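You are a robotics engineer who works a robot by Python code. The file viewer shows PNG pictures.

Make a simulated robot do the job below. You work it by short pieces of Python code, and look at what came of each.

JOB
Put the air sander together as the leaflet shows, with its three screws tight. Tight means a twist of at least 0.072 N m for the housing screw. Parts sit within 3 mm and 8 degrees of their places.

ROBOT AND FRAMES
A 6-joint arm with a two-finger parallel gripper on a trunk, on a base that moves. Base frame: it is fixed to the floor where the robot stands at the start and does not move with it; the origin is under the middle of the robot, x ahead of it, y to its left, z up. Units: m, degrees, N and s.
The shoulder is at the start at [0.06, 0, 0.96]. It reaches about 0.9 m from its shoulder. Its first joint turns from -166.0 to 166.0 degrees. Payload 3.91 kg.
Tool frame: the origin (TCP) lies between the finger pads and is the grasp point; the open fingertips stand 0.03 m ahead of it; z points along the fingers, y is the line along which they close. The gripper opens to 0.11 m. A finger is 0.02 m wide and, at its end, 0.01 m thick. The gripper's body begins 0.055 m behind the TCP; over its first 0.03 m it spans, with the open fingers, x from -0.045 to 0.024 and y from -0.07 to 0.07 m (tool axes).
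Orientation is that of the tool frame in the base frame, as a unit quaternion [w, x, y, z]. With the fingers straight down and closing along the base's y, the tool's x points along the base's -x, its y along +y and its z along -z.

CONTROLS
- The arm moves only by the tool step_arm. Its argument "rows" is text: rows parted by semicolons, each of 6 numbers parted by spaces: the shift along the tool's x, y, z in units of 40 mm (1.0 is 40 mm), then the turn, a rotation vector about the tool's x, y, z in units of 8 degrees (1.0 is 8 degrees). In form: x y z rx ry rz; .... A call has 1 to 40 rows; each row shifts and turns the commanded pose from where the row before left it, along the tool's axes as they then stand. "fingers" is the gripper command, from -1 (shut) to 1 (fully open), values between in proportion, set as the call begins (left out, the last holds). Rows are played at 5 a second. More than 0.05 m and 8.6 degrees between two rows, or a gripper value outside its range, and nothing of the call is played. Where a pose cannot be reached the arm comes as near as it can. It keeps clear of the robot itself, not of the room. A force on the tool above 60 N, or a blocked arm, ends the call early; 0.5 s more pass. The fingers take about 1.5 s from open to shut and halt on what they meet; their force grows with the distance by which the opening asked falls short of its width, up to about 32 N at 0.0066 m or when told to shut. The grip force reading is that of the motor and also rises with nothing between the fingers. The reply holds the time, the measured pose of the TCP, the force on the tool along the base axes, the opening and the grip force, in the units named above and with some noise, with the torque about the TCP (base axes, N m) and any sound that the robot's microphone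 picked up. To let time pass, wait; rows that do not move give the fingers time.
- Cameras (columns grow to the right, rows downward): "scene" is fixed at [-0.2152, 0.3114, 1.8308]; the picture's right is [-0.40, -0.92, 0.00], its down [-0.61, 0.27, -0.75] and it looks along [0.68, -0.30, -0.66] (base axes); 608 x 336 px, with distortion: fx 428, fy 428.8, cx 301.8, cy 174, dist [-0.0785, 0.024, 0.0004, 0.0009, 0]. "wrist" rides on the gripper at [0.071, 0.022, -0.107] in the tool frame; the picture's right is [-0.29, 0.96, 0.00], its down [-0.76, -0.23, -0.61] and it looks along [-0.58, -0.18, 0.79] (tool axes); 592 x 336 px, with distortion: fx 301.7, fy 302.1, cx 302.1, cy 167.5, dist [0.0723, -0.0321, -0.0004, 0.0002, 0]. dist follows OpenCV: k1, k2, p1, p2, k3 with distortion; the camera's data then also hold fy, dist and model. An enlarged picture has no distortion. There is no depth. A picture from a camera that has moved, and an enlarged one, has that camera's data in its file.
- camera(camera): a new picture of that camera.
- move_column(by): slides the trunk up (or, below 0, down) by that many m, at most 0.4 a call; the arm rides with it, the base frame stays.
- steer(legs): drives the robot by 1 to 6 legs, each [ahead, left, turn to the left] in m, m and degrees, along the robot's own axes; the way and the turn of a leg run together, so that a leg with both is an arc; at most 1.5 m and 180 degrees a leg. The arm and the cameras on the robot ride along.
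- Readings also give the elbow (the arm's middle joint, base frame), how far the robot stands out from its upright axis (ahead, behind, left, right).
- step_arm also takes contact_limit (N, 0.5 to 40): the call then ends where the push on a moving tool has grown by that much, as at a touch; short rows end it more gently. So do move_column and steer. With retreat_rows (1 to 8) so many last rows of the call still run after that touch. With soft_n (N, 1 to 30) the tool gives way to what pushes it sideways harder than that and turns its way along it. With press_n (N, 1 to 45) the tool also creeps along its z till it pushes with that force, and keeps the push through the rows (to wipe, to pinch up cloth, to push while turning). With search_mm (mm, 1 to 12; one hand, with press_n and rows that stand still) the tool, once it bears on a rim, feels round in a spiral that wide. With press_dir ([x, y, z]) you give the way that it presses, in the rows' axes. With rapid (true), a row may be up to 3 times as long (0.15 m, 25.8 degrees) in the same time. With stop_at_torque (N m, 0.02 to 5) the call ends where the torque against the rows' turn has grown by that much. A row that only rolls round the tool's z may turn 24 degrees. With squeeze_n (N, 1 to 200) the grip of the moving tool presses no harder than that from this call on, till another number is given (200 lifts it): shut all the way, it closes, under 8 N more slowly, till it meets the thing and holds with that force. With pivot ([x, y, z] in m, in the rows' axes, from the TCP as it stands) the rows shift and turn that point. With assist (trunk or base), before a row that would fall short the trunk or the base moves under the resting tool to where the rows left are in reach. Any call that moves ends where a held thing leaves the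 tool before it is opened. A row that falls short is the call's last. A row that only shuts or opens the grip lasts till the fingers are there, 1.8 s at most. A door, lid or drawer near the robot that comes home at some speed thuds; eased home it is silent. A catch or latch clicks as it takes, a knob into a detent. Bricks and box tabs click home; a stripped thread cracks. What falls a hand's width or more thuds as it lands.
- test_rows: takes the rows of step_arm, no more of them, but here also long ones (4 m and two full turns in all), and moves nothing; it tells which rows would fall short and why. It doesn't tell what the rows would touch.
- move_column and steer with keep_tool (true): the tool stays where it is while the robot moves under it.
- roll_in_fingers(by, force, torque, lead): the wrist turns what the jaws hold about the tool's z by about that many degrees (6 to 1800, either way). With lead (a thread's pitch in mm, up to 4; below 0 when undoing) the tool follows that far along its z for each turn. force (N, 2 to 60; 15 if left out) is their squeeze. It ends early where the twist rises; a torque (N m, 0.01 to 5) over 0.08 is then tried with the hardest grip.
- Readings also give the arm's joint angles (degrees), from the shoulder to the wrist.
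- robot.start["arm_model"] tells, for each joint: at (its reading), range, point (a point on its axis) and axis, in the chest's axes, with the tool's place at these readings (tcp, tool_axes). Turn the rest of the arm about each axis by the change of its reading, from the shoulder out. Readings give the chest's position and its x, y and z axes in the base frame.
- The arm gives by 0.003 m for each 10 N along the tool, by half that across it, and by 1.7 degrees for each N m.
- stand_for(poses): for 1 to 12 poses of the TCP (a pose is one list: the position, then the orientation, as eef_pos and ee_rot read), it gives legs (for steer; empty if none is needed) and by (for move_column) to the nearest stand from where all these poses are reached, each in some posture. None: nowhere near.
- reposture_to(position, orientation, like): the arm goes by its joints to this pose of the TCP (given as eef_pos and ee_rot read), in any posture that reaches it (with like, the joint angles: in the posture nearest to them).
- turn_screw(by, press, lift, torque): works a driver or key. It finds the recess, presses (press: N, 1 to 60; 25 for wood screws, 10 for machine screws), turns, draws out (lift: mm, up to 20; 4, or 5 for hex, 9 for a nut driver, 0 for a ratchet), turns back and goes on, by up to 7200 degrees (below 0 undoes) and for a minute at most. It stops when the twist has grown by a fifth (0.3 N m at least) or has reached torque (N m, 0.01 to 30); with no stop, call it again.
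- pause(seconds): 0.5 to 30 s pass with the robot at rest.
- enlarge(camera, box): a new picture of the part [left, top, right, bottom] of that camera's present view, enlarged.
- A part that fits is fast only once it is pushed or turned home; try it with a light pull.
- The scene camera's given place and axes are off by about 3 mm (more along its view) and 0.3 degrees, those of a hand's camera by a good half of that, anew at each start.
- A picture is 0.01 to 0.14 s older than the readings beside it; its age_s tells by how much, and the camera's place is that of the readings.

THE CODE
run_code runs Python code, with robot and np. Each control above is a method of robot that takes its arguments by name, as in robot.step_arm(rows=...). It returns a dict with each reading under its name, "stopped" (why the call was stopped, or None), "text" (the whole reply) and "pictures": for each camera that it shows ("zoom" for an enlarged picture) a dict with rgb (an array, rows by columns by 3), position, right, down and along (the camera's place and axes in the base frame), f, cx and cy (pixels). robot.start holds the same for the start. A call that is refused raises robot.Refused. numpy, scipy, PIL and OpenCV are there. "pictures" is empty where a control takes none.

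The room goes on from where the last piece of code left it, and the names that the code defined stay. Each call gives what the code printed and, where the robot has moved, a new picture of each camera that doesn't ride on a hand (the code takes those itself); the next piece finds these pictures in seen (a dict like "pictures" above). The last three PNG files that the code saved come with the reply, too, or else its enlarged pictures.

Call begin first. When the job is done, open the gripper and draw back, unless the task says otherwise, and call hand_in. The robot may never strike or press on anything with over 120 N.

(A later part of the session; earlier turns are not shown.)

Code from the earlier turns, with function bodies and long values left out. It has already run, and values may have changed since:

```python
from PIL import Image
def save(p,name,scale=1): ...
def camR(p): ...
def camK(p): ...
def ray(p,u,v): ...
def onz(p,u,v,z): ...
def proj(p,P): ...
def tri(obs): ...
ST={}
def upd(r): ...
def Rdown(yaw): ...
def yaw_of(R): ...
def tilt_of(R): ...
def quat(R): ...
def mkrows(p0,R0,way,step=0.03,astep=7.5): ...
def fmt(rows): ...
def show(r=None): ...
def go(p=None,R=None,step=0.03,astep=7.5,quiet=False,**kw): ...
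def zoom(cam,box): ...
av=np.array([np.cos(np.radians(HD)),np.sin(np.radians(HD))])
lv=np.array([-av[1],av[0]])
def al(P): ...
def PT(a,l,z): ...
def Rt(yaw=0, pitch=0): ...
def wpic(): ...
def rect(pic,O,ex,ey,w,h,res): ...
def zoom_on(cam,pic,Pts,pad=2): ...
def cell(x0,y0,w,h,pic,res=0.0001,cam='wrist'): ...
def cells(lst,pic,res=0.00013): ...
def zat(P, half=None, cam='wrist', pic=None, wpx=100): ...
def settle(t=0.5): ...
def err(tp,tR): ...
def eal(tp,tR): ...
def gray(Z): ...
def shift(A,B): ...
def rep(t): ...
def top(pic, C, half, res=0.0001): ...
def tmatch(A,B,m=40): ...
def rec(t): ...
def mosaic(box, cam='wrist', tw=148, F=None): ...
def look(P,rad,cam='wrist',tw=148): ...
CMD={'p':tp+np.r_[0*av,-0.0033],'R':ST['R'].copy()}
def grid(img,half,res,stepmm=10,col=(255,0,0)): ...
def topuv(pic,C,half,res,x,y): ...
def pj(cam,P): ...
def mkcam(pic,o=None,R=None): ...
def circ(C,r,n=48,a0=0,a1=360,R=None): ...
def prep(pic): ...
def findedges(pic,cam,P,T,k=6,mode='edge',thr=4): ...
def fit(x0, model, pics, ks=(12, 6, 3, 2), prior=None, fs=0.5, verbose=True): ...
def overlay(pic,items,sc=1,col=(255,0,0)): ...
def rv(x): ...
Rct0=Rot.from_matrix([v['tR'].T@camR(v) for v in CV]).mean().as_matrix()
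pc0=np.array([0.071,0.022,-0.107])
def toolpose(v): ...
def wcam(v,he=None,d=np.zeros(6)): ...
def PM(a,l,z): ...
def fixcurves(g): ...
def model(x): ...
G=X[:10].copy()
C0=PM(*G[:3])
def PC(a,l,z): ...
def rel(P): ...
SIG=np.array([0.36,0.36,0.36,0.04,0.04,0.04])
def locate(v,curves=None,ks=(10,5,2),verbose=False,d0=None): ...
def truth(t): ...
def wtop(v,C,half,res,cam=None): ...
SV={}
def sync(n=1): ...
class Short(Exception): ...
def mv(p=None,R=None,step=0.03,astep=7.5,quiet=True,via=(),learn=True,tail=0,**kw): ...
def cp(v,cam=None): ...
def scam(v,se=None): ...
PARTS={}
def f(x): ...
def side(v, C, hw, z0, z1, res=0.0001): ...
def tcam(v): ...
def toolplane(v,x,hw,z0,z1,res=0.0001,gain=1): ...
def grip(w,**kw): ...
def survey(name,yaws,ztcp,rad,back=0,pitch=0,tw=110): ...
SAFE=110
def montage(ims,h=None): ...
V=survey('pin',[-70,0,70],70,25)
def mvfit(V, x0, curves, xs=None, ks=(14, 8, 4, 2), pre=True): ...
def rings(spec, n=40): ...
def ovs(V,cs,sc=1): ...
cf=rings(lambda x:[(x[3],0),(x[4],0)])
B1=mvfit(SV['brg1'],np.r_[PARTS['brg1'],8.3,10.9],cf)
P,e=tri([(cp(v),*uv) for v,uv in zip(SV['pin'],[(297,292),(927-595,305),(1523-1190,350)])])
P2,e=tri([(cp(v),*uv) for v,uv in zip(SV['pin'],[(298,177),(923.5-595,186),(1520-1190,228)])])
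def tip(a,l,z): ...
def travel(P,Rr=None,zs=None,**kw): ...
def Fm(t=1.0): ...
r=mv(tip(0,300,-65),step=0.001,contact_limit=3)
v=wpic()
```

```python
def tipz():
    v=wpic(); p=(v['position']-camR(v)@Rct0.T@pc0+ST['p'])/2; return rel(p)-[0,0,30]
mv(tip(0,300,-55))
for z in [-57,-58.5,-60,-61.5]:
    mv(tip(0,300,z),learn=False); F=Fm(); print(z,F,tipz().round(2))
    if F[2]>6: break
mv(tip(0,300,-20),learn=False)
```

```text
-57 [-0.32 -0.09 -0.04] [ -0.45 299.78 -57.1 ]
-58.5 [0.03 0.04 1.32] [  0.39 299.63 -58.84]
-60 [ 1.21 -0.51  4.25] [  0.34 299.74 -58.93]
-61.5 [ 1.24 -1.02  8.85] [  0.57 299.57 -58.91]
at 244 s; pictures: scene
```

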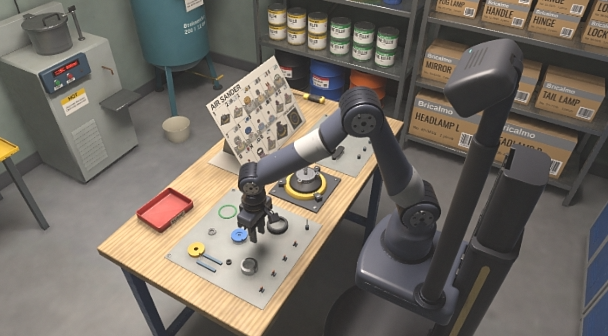

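```python
MAT=-58.9; YC=0.3
def tcirc(c,r,dz=0,n=40,a0=0,a1=360,off=(0,0)):
    # circle on a part, in the tool frame. c=(x,y,z mm[,rx,ry deg]); dz = height above the reference face
    Rr=rv([c[3],c[4],0]) if len(c)>3 else np.eye(3)
    return circ(np.array(c[:3])/1000+Rr@np.array([off[0],off[1],-dz])/1000,r/1000,n,a0,a1,Rr)
def inhand(v,c0,spec,ks=(14,7,3,2),sig=(4,4,2,1.0,1.0),verbose=True):
    cam=tcam(v); c0=np.r_[c0,0,0][:5].astype(float)
    def model(x): return [(0,cam,*tcirc(x,s[0],s[1],*s[2:]),'edge') for s in spec]
    x=fit(c0,model,[v],ks=ks,prior=lambda x:(x-c0)/np.array(sig),verbose=verbose); v['items']=model(x); return x
def intool(P,v=None):
    p,Rr=toolpose(v) if v is not None else (CMD['p'],CMD['R']); return Rr.T@(np.array(P)-p)*1000
def lookt(c,rad,tw=110):
    return look(ST['p']+ST['R']@np.array(c[:3])/1000,rad/1000,tw=tw)
def nudge(dx=0,dy=0,dz=0,**kw):
    # mm along the tool's axes
    return mv(CMD['p']+CMD['R']@np.array([dx,dy,dz])/1000,learn=False,**kw)
spec1=[(8.29,0),(10.86,0)]
grip(44)
travel(tip(B1[0],B1[1],MAT+14),Rt(0,0),zs=40); settle()
v=lookt([0,0,37],20); c=inhand(v,intool(PC(*B1[:3]),v),spec1); print(c)
nudge(c[0],c[1]-YC,(c[2]+6.5)-30); settle()
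v=lookt([0,0,24],20); c=inhand(v,[0,0,23.5],spec1); print(c,Fm(),tipz())
save(overlay(v,v['items'],2),'a.png')
```

```text
fit n 66 of 80 med 0.11 inl 1.00
[ 1.066   0.4458 37.4027 -0.0255  0.0588]
fit n 66 of 80 med 0.08 inl 1.00
[ 0.2608  0.3389 24.3665 -0.0304  0.1121] [-0.03  0.17  0.12] [154.1857 329.9433 -57.2431]
at 250 s; pictures: scene, a.png
```

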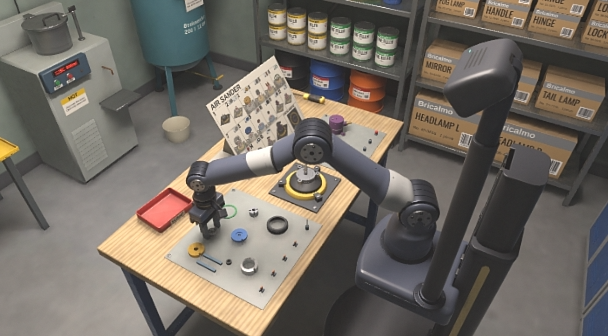

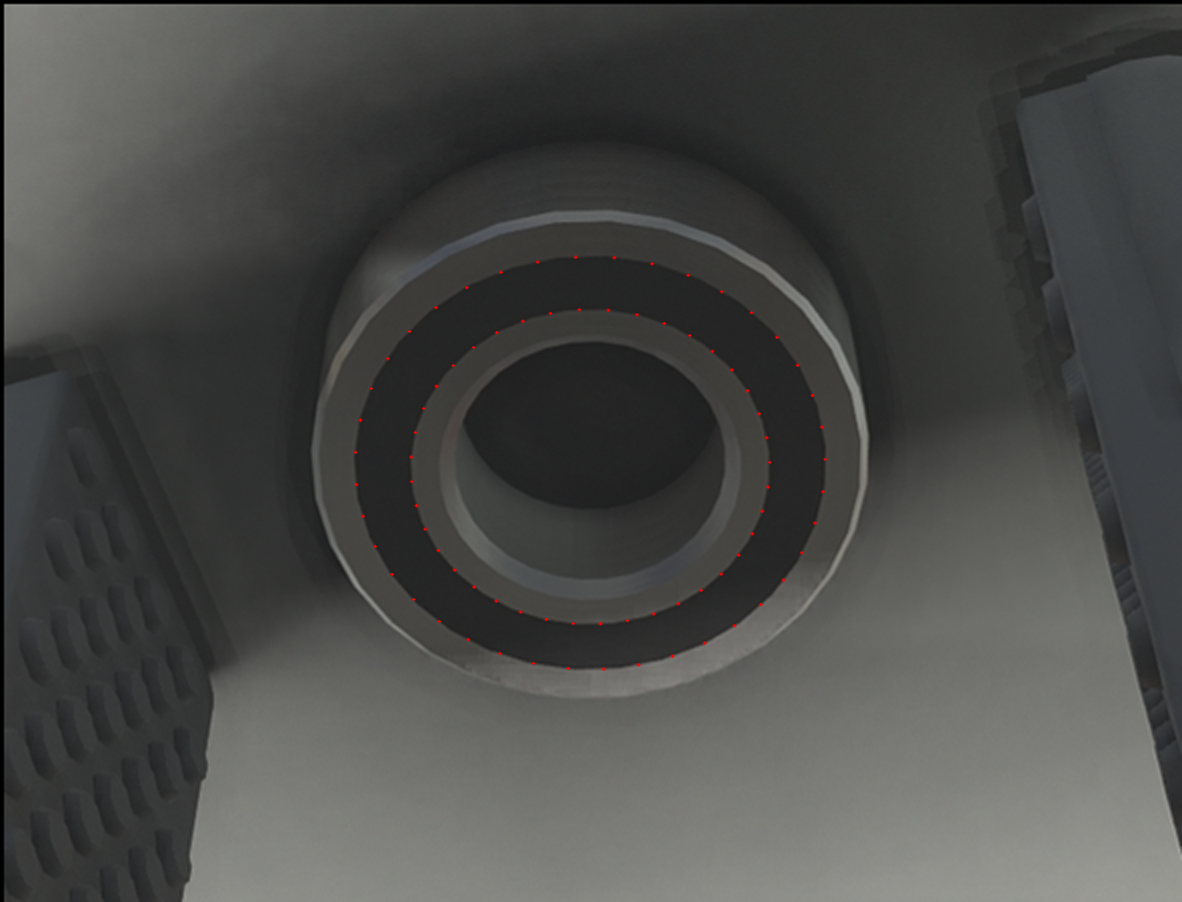

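```python
grip(0,squeeze_n=15); settle(); show()
nudge(dz=-30); settle(); show()
v=lookt([0,0,24],20); c=inhand(v,c[:3],spec1); print(c)
save(overlay(v,v['items'],2),'a.png')
travel(PC(0,0,50.7+6+8+c[2]),Rt(0,0),zs=110); settle(); show()
v=look(PC(0,0,20),0.055); save(v,'b.png',2)
```

```text
p [0.7043 0.21   0.8338] yaw 37.45 tilt [-0.25  0.03] F [0.0, 0.3, 0.4] M [-0.02, 0.02, 0.01] w 0.0247 gf 14.7 stop None
p [0.7042 0.2101 0.8653] yaw 37.45 tilt [-0.25  0.03] F [0.3, 0.4, -0.3] M [0.0, 0.02, 0.01] w 0.0247 gf 15.3 stop None
fit n 62 of 80 med 0.14 inl 1.00
[ 0.4399  0.2431 23.9786  0.1611 -0.0969]
p [ 0.7788 -0.1469  0.9478] yaw 37.45 tilt [-0.18  0.18] F [-0.7, 0.2, 0.6] M [0.01, 0.01, 0.02] w 0.0247 gf 15.7 stop None
at 258 s; pictures: scene, a.png, b.png
```

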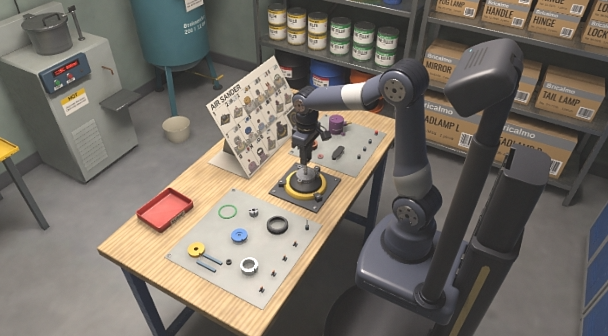

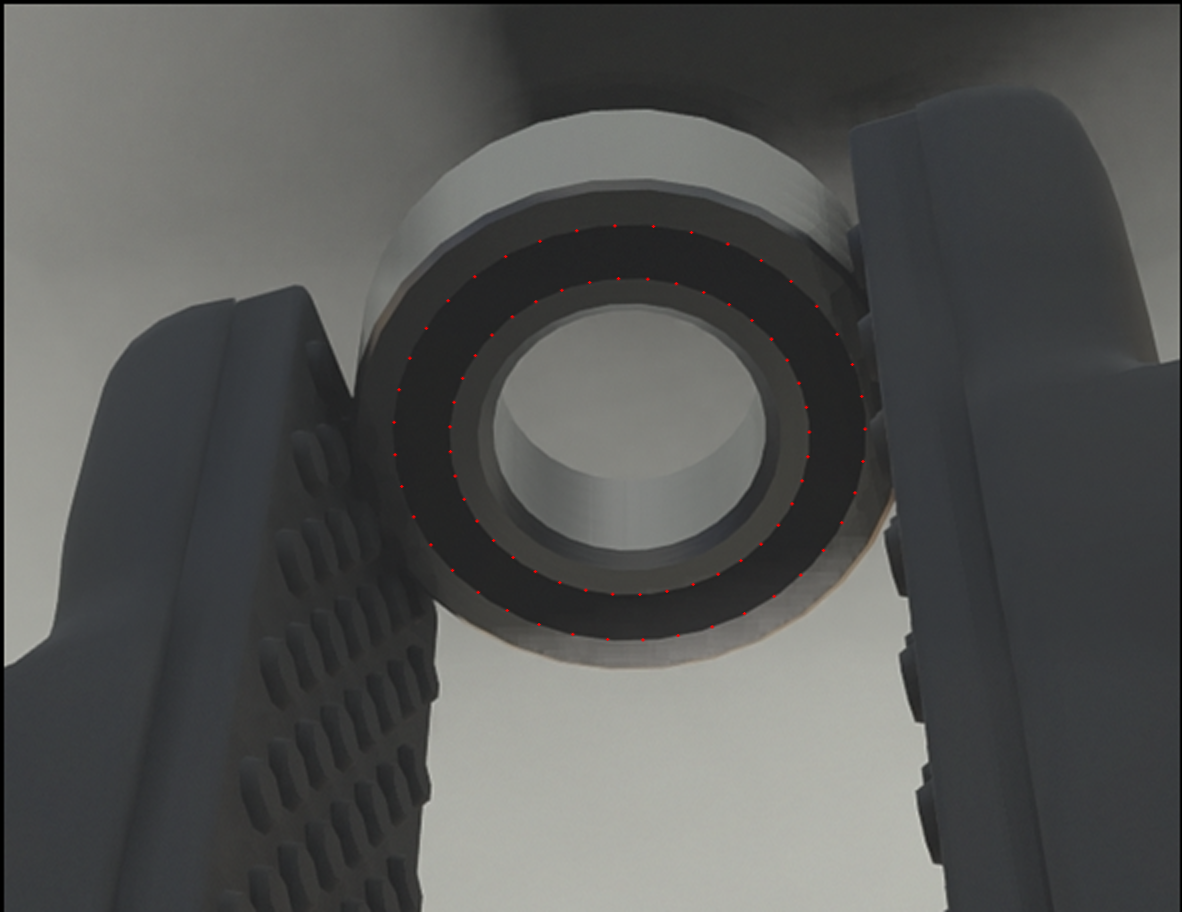

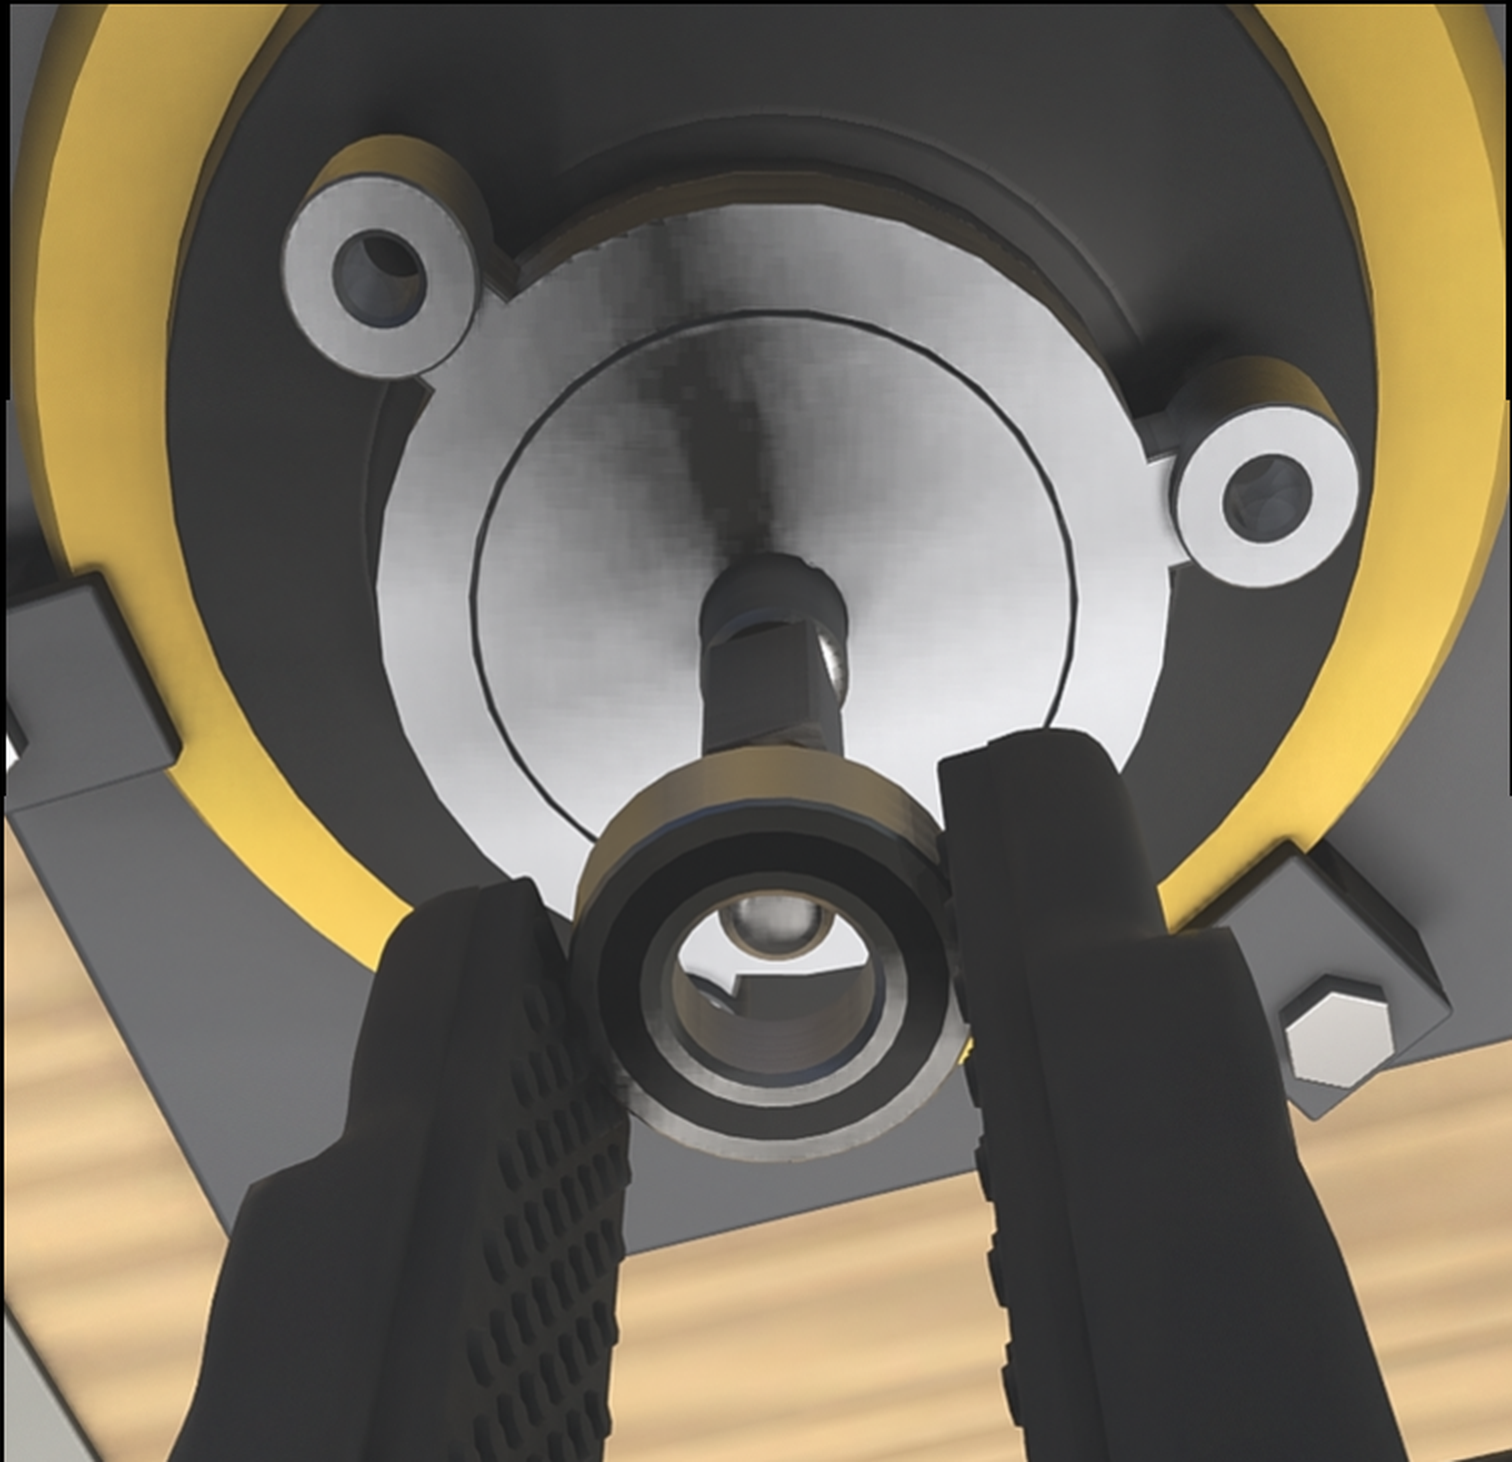

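```python
FIX=fixcurves(G)
def where(c,spec=None,rad=52,curves=None,zc=12,show_=False):
    settle(); v=look(PC(0,0,zc),rad/1000); P,Rr=locate(v,curves or FIX)
    if spec is not None: c=inhand(v,c,spec,ks=(6,3,2),verbose=False)
    else: v['items']=[]
    ST['v']=v; ST['c']=c
    w=rel(P+Rr@np.array(c[:3])/1000); ax=Rr@(rv([c[3],c[4],0])[:,2] if len(c)>3 else np.array([0,0,1.]))
    tl=np.degrees([-ax[:2]@av,-ax[:2]@lv])
    wc=rel(CMD['p']+CMD['R']@np.array(c[:3])/1000)
    print('part',w.round(2),'lean',tl.round(2),'true-cmd',(w-wc).round(2),'c',np.round(c,2),'d',v['d'][:3].round(1),'F',np.array(ST['r'].get('mean force')).round(1)); ST['w']=w; ST['wc']=wc
    return w
def shiftw(da=0,dl=0,dz=0,**kw):
    return mv(CMD['p']+np.r_[da*av+dl*lv,dz]/1000,learn=False,**kw)
def col(dz,**kw):
    r=upd(robot.move_column(by=dz/1000,**kw))
    if r['stopped']: sync(); print('STOP',r['stopped'])
    else: CMD['p']=CMD['p']+[0,0,dz/1000]
    return r
def vis(name='a.png',sc=1.5,curves=None):
    v=ST['v']; save(overlay(v,[(0,v['C'],*c_) for c_ in (curves or FIX)]+v['items'],sc),name)
w=where(c,spec1); shiftw(-w[0],-w[1],-8); w=where(c,spec1); shiftw(-w[0]/2,-w[1]/2,-12,contact_limit=4); w=where(c,spec1); vis()
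```

```text
part [-1.31  0.14 63.38] lean [-0.02  0.07] true-cmd [-0.75 -0.09 -0.77] c [ 0.4   0.23 24.03  0.16  0.  ] d [ 0.2 -0.4  0.1] F [0.1 0.4 0. ]
part [ 0.05  0.9  56.  ] lean [-0.01  0.04] true-cmd [-0.69  0.81 -0.17] c [ 0.41  0.22 24.01  0.17 -0.03] d [-0.1 -0.3 -0. ] F [-0.1 -0.2 -0.4]
part [ 0.49  0.26 43.86] lean [-0.01  0.06] true-cmd [-0.21  0.62 -0.33] c [ 0.42  0.23 24.    0.15  0.01] d [-0.  -0.4  0.6] F [-0.3  0.2  0.1]
at 261 s; pictures: scene, a.png
```

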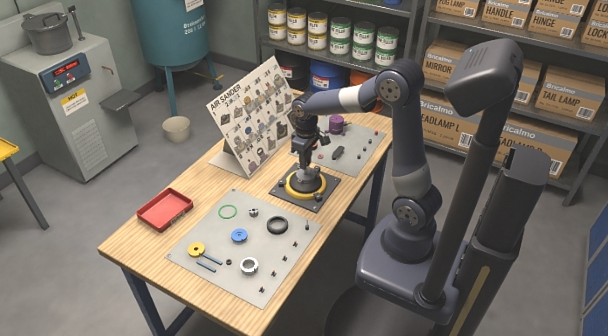

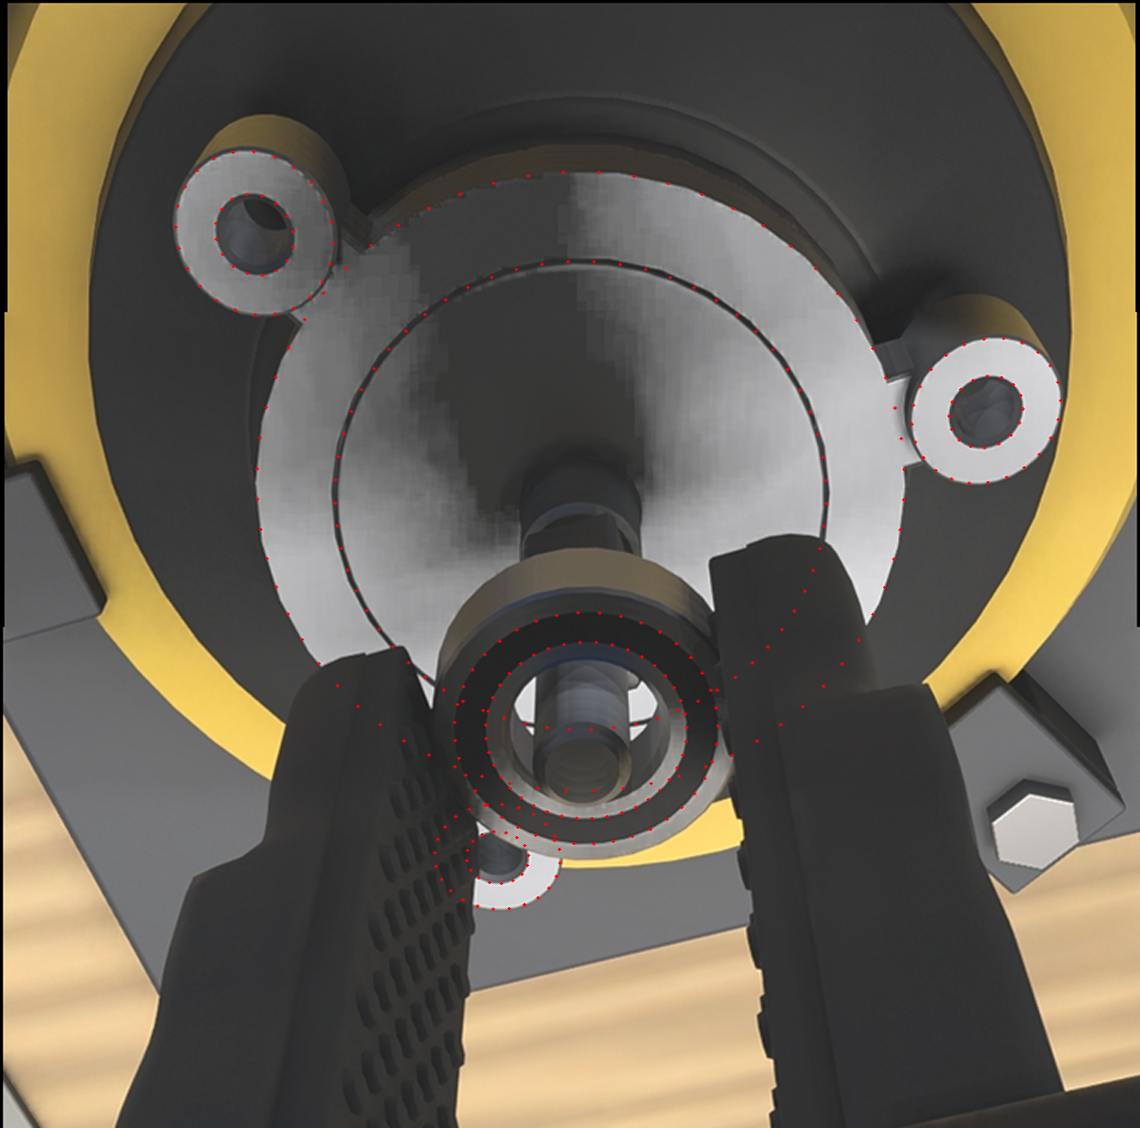

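```python
shiftw(-0.3,-0.1,-3); w=where(c,spec1)
r=shiftw(-w[0]/2,-w[1]/2,23-w[2],contact_limit=5,step=0.002); w=where(c,spec1)
if not r['stopped']:
    r=shiftw(-w[0]/2,-w[1]/2,6-w[2],contact_limit=6,step=0.002); w=where(c,spec1); print(r['text'][-300:])
vis()
```

```text
part [ 1.5  -0.38 40.45] lean [-0.01 -0.03] true-cmd [ 1.07  0.08 -0.71] c [ 0.4   0.23 24.03  0.12 -0.03] d [-0.4 -0.2  0.1] F [-0.1  0.  -0.1]
STOP stopped in row 4: the force on the tool changed by as much as was asked; the commanded pose now lies on the row's line, as far along as the tool got [ 1.5 -0.5 61.4]
part [ 0.6   0.03 37.11] lean [ 0.19 -0.05] true-cmd [-0.4   0.2  -0.27] c [ 0.38  0.22 24.05  0.12 -0.  ] d [-0.   0.1  0.3] F [-2.3 -1.4 -1. ]
at 264 s; pictures: scene, a.png
```

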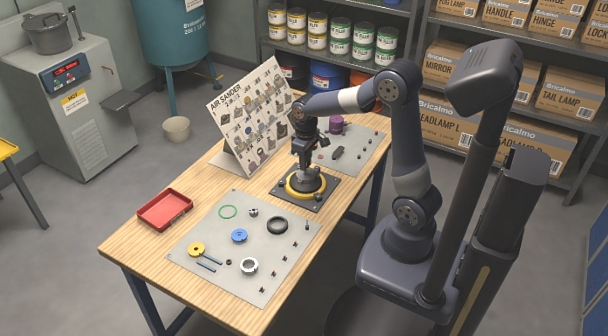

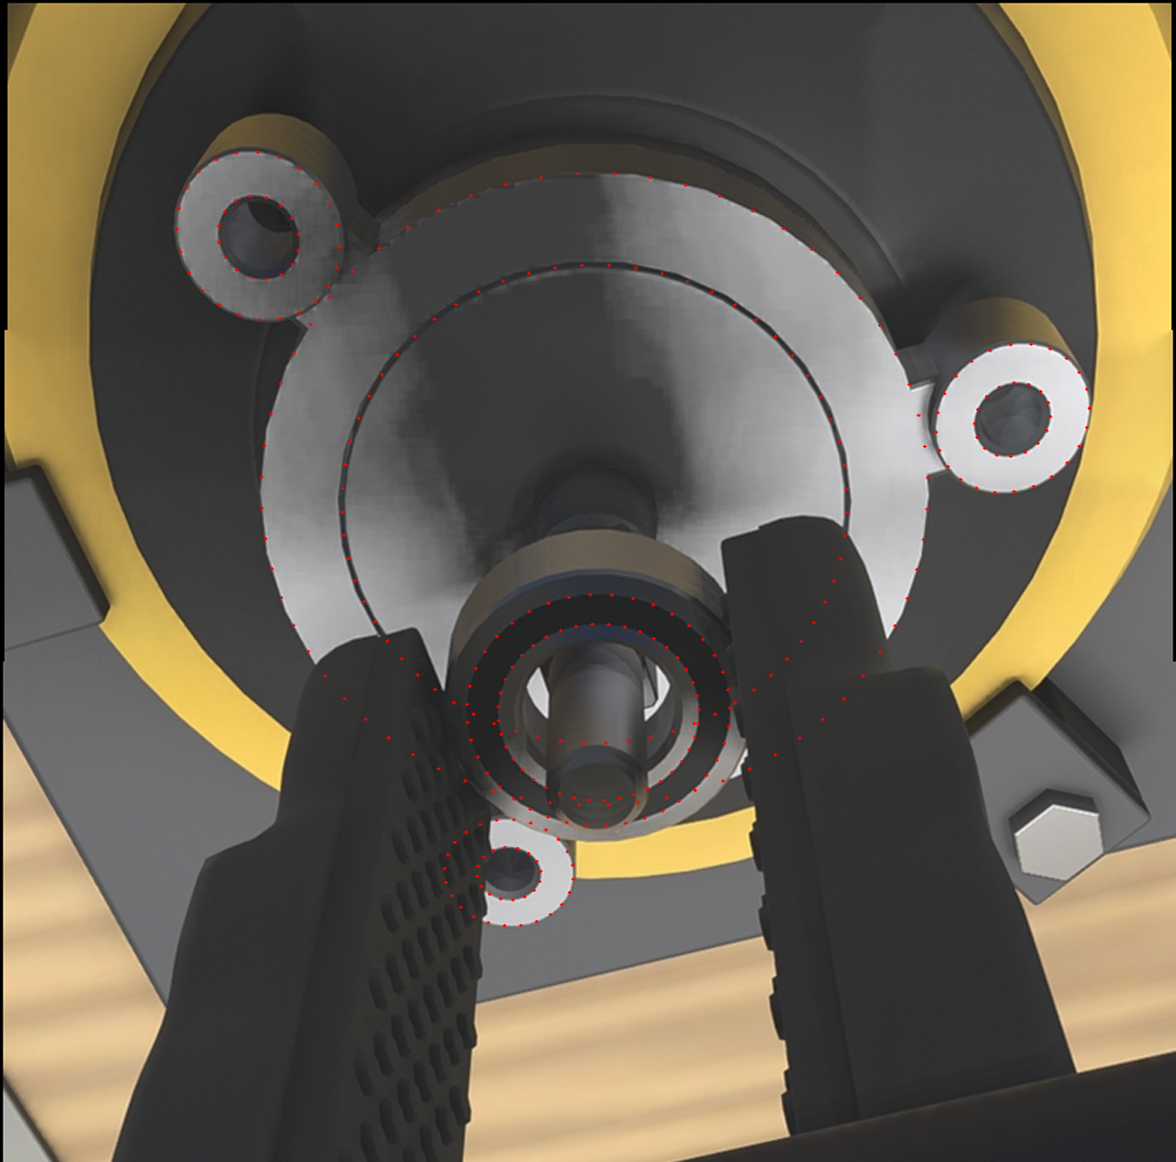

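```python
shiftw(-0.9,0,-4,contact_limit=8,step=0.002); w=where(c,spec1)
r=shiftw(0,0,23-w[2],contact_limit=8,step=0.002,soft_n=1.5); w=where(c,spec1); print(r['text'][-300:])
```

```text
part [ 0.11 -0.36 34.13] lean [-0.01  0.04] true-cmd [-0.01 -0.19  0.79] c [ 0.37  0.21 24.09  0.12 -0.02] d [-0.   1.1  1.3] F [ 0.2 -0.  -0.4]
part [ 0.31 -0.09 22.86] lean [-0.04  0.11] true-cmd [ 0.24  0.14 -0.92] c [ 0.44  0.23 23.94  0.23 -0.  ] d [-0.1  0.3 -0.2] F [-0.5  0.2 -0.9]
ut the tool's z of: [180.0, -160.0]
trunk travel left (down, up): [-0.408, 0.182]
robot x, y, heading: [0.3773, -0.3706, 36.5]
stands out: [0.504, 0.296, 0.296, 0.296]
chest position: [0.3792, -0.3691, 0.9682]
chest axes: [[0.8014, 0.5982, -0.0006], [-0.5982, 0.8014, -0.0003], [0.0003, 0.0006, 1.0]]
at 267 s; pictures: scene, 674_zoom.png, 675_zoom.png, 676_zoom.png
```

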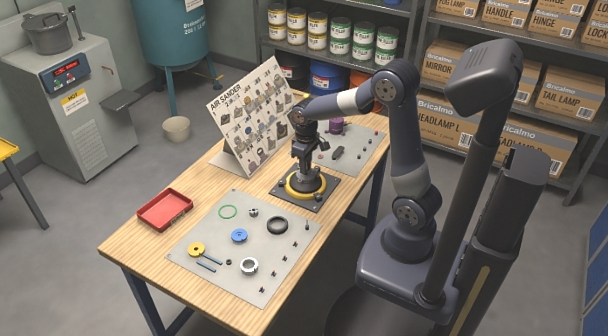

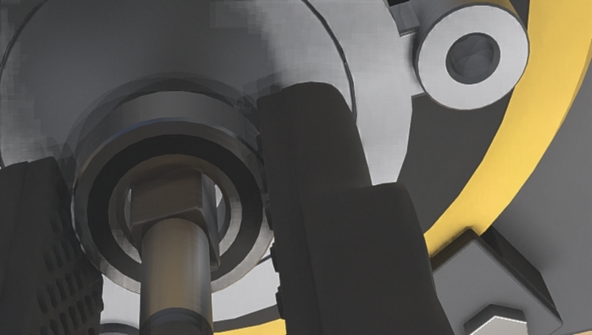

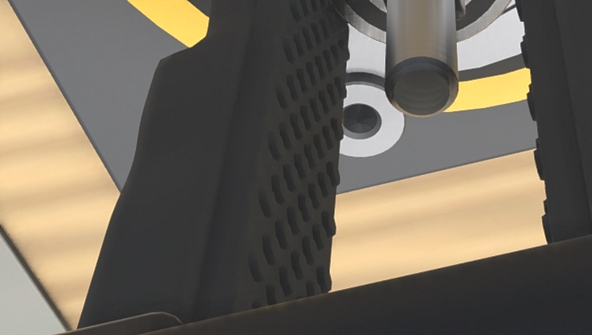

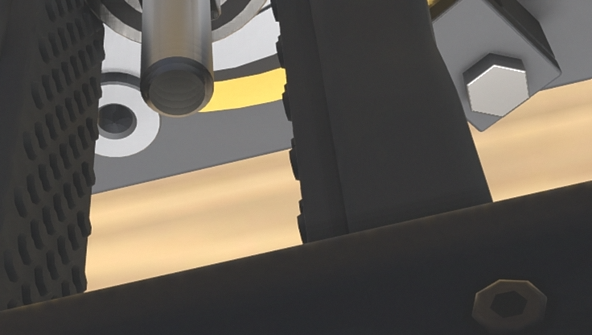

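```python
def blank(): Image.new('RGB',(4,4)).save('z.png')
def sounds(r):
    ks=[l for l in r['text'].split('\n') if not any(l.startswith(k) for k in ('clock','eef_pos','ee_rot','wrist_force','mean force','moment','grip_width','gripper_force','joint angles','elbow','joints allow','trunk travel','robot x','stands out','chest'))]
    if ks: print('>>',ks)
_upd=upd
def upd(r):
    _upd(r); sounds(r); return r
r=shiftw(-0.2,0,4.5-w[2],contact_limit=9,step=0.002,soft_n=1.5); w=where(c,spec1); vis()
```

```text
>> ["stopped in row 10: the force on the tool changed by as much as was asked; the commanded pose now lies on the row's line, as far along as the tool got"]
STOP stopped in row 10: the force on the tool changed by as much as was asked; the commanded pose now lies on the row's line, as far along as the tool got [ 1.  -1.1 32.1]
part [0.28 0.06 8.29] lean [0.09 0.07] true-cmd [-0.21  0.91  0.13] c [ 0.44  0.24 23.97  0.16  0.03] d [0.2 0.6 0.3] F [-1.1 -1.2  1.4]
at 271 s; pictures: scene, a.png
```

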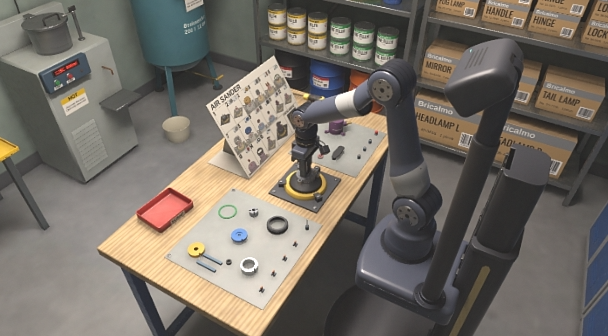

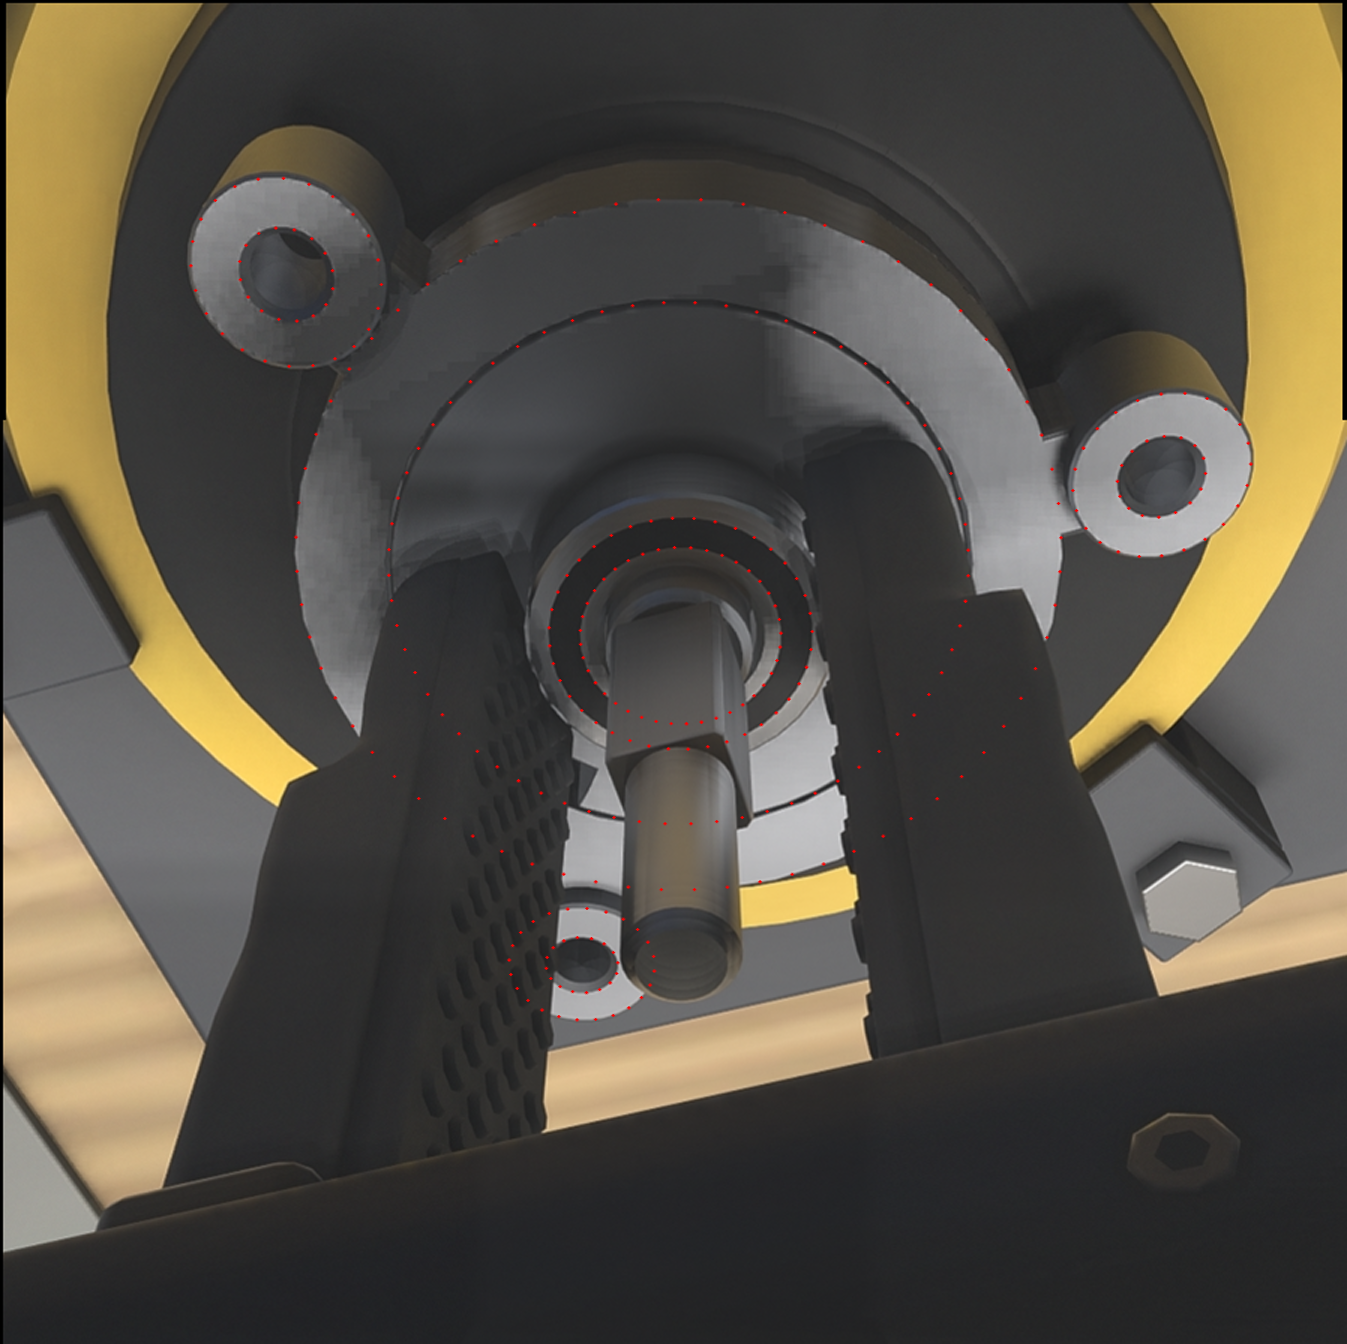

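```python
r=mv(tail=5,press_n=12); w=where(c,spec1)
shiftw(0,0,3.0); w=where(c,spec1)
grip(40); shiftw(0,0,60)
settle(); v=look(PC(0,0,12),0.052); locate(v,FIX)
def onfix(v,x0,curves,xs,ks=(8,4,2)):
    x0=np.array(x0,float); f=lambda x:[(0,v['C'],*c_) for c_ in curves(x)]
    x=fit(x0,f,[v],ks=ks,prior=lambda x:(x-x0)/np.array(xs)); v['items']=f(x); return x
print(onfix(v,[0,0,8],rings(lambda x:spec1),[2,2,3])); ST['v']=v; vis(sc=1)
```

```text
part [ 0.31 -0.07  8.17] lean [-0.28  0.1 ] true-cmd [-0.84 -0.17  0.94] c [ 0.47  0.24 22.9   0.14 -0.12] d [-0.2 -0.1  0.8] F [-0.7  0.4 10. ]
part [0.34 0.02 8.21] lean [-0.01 -0.01] true-cmd [-0.83 -0.06 -1.99] c [ 0.45  0.22 22.93  0.17 -0.07] d [ 0.  -0.2  1.3] F [-1.  -1.1  1.3]
fit n 59 of 80 med 0.07 inl 1.00
[0.2878 0.0785 8.1725]
at 275 s; pictures: scene, a.png
```

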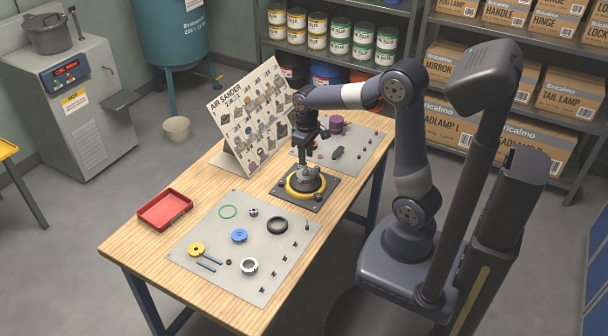

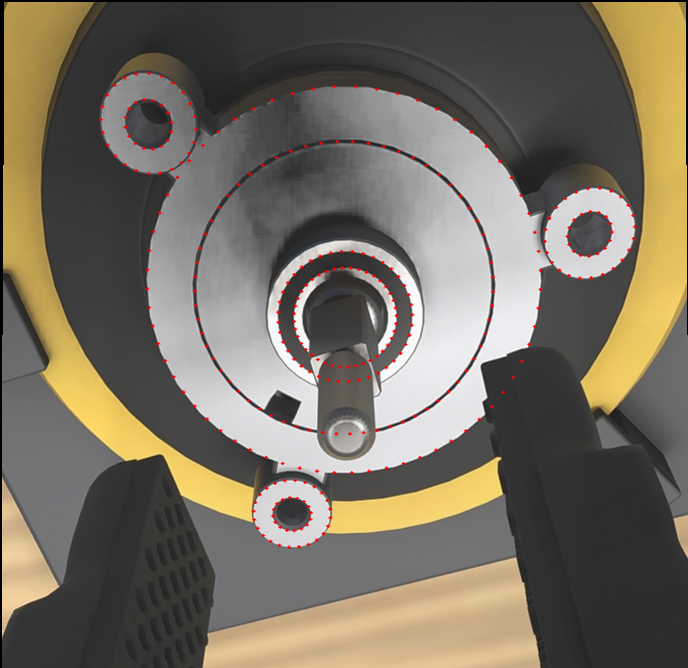

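```python
HP=mvfit(SV['pin'],[-99.77,170.89,-43.15,3.35,5.9],rings(lambda x:[(x[3],0),(x[4],0)]),ks=(8,5,3,2))
P,e=tri([(cp(v),*uv) for v,uv in zip(SV['pin'],[(297,292),(927-595,305),(1523-1190,350)])]); PT_=rel(P); print(PT_,e)
specH=[(HP[3],0),(HP[4],0)]
grip(24)
travel(tip(HP[0],HP[1],-15),Rt(0,0),zs=90); settle()
v=lookt([0,0,45],28); c=inhand(v,intool(PC(*HP[:3]),v),specH); print(c)
nudge(c[0],c[1]-YC,c[2]-46); settle()
v=lookt([0,0,32],28); c=inhand(v,[0,0,46],specH); print(c)
def tpts(v,pts): return (0,tcam(v),np.array(pts,float)/1000)
save(overlay(v,v['items']+[tpts(v,[[c[0],c[1],c[2]-(PT_[2]-HP[2])]])],2),'a.png')
```

```text
fit n 165 of 240 med 0.24 inl 0.97
[-99.79 170.86 -42.8    3.31   5.84] view shifts [[-0.1, -0.2, -0.0], [-0.1, 0.2, 0.0], [0.2, -0.0, -0.0]]
[-99.7592 170.8977 -11.1631] [5.652308005817216e-05, 6.712323143845636e-05, 3.6528477157189825e-05]
clock: 279.0
eef_pos: [0.598, -0.0699, 0.8712]
ee_rot: [-0.001, -0.316, 0.949, 0.003]
wrist_force: [0.2, -0.1, -0.2]
moment: [-0.05, 0.02, 0.01]
grip_width: 0.0242
gripper_force: 0.0
joint angles: [-20.0, 17.7, 0.0, 114.0, 0.5, 48.2, 19.6]
elbow: [0.4731, -0.2657, 1.3243]
joints allow a turn about the tool's z of: [150.0, -190.0]
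trunk travel left (down, up): [-0.408, 0.182]
robot x, y, heading: [0.3773, -0.3706, 36.5]
stands out: [0.41, 0.296, 0.296, 0.296]
chest position: [0.3789, -0.3689, 0.9683]
chest axes: [[0.8014, 0.5982, -0.0003], [-0.5982, 0.8014, -0.0007], [-0.0001, 0.0007, 1.0]]
Traceback (most recent call last):
  File "code44", line 6, in <module>
    travel(tip(HP[0],HP[1],-15),Rt(0,0),zs=90); settle()
    ~~~~~~^^^^^^^^^^^^^^^^^^^^^^^^^^^^^^^^^^^^
  File "code35", line 6, in travel
    return mv(P,Rr,via=[(np.r_[CMD['p'][:2],zs],CMD['R']),(np.r_[P[:2],zs],Rr)],**kw)
  File "code28", line 19, in mv
    sync(); print(r['text']); raise Short('fell short by %s'%(e*1000))
                              ^^^^^^^^^^^^^^^^^^^^^^^^^^^^^^^^^^^^^^^^
Short: fell short by [ 0.9691  0.0083 -5.2724]
at 279 s; pictures: scene
```

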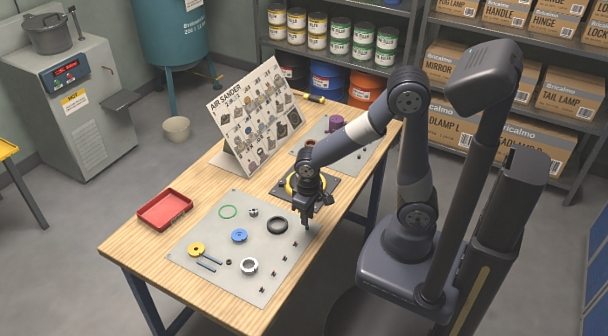

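```python
def readpose():
    v=wpic(); Rr=camR(v)@Rct0.T; return (v['position']-Rr@pc0+ST['p'])/2,Rr
def sync(n=2):
    p,Rr=readpose(); CMD['p']=p; CMD['R']=Rr; CMD['n']=n; CMD['nr']=n
def travel(P,Rr=None,zs=None,**kw):
    Rr=CMD['R'] if Rr is None else Rr
    zs=max(CMD['p'][2],P[2]+0.01,C0[2]+(SAFE if zs is None else zs)/1000)
    mv(np.r_[CMD['p'][:2],zs]); settle(); 
    if np.linalg.norm(readpose()[0]-CMD['p'])>0.0018: sync()
    mv(np.r_[P[:2],zs],Rr)
    if zs-P[2]>0.03: mv(P+[0,0,0.015],Rr)
    return mv(P,Rr,step=0.008,**kw)
settle(); print(rel(ST['p']),tipz()); sync()
v=lookt([0,0,45],28); c=inhand(v,intool(PC(*HP[:3]),v),specH); print(c)
nudge(c[0],c[1]-YC,c[2]-46); settle()
v=lookt([0,0,32],28); c=inhand(v,[0,0,46],specH); print(c)
def tpts(v,pts): return (0,tcam(v),np.array(pts,float)/1000)
save(overlay(v,v['items']+[tpts(v,[[c[0],c[1],c[2]-(PT_[2]-HP[2])]])],2),'a.png')
```

```text
[-99.3476 170.6692  10.9276] [-100.556   170.9368  -19.0052]
fit n 38 of 80 med 0.29 inl 0.87
[-1.2606 -0.0688 54.6635 -0.0779  0.4624]
fit n 29 of 80 med 0.50 inl 0.72
[-0.1138 -0.2855 47.8114 -0.0411  0.4476]
at 280 s; pictures: scene, a.png
```

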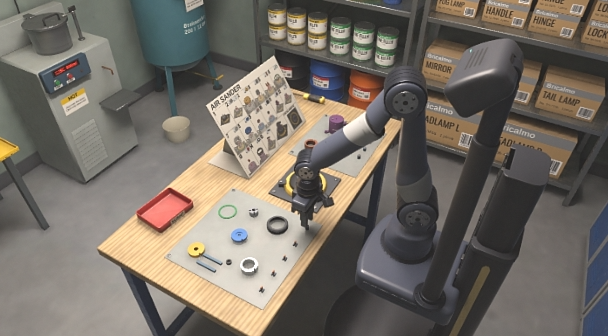

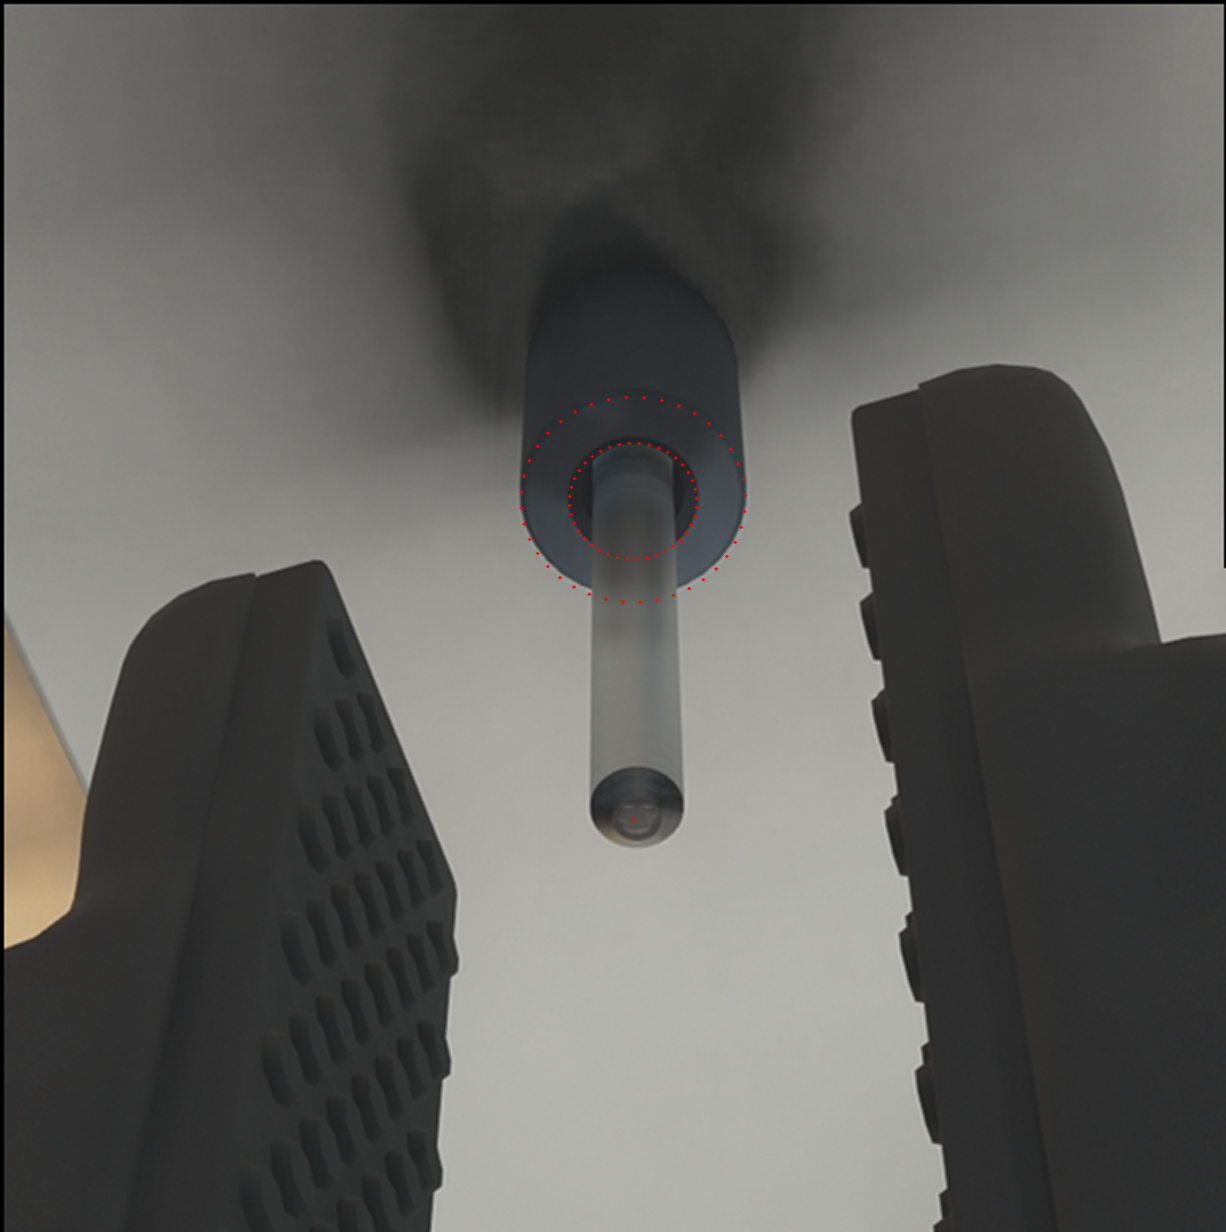

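```python
print(tipz()); z_g=tipz()[2]
grip(0,squeeze_n=20); print(Fm()); show()
v0=lookt([0,0,32],28)
shiftw(0,0,26,step=0.003,contact_limit=8); print(Fm())
mv(PC(-85,130,70),Rt(29,0)); settle(); show()
v=lookt([0,0,40],28); vs=look(CMD['p']-[0,0,0.04],0.03,'scene',tw=101)
save(montage([v0,v]),'a.png',1.3); save(vs,'b.png',2)
```

```text
[-98.6177 170.1056 -27.3642]
[-0.07 -0.34  0.76]
p [ 0.5982 -0.0704  0.8644] yaw 36.83 tilt [-0.25  0.04] F [-0.7, 0.2, 0.9] M [-0.04, -0.02, -0.01] w 0.003 gf 20.2 stop None
[-0.07  0.    0.1 ]
p [ 0.6317 -0.0938  0.9324] yaw 66.08 tilt [-0.13 -0.22] F [-0.5, 0.5, -0.3] M [0.02, 0.01, -0.03] w 0.003 gf 20.0 stop None
at 288 s; pictures: scene, a.png, b.png
```

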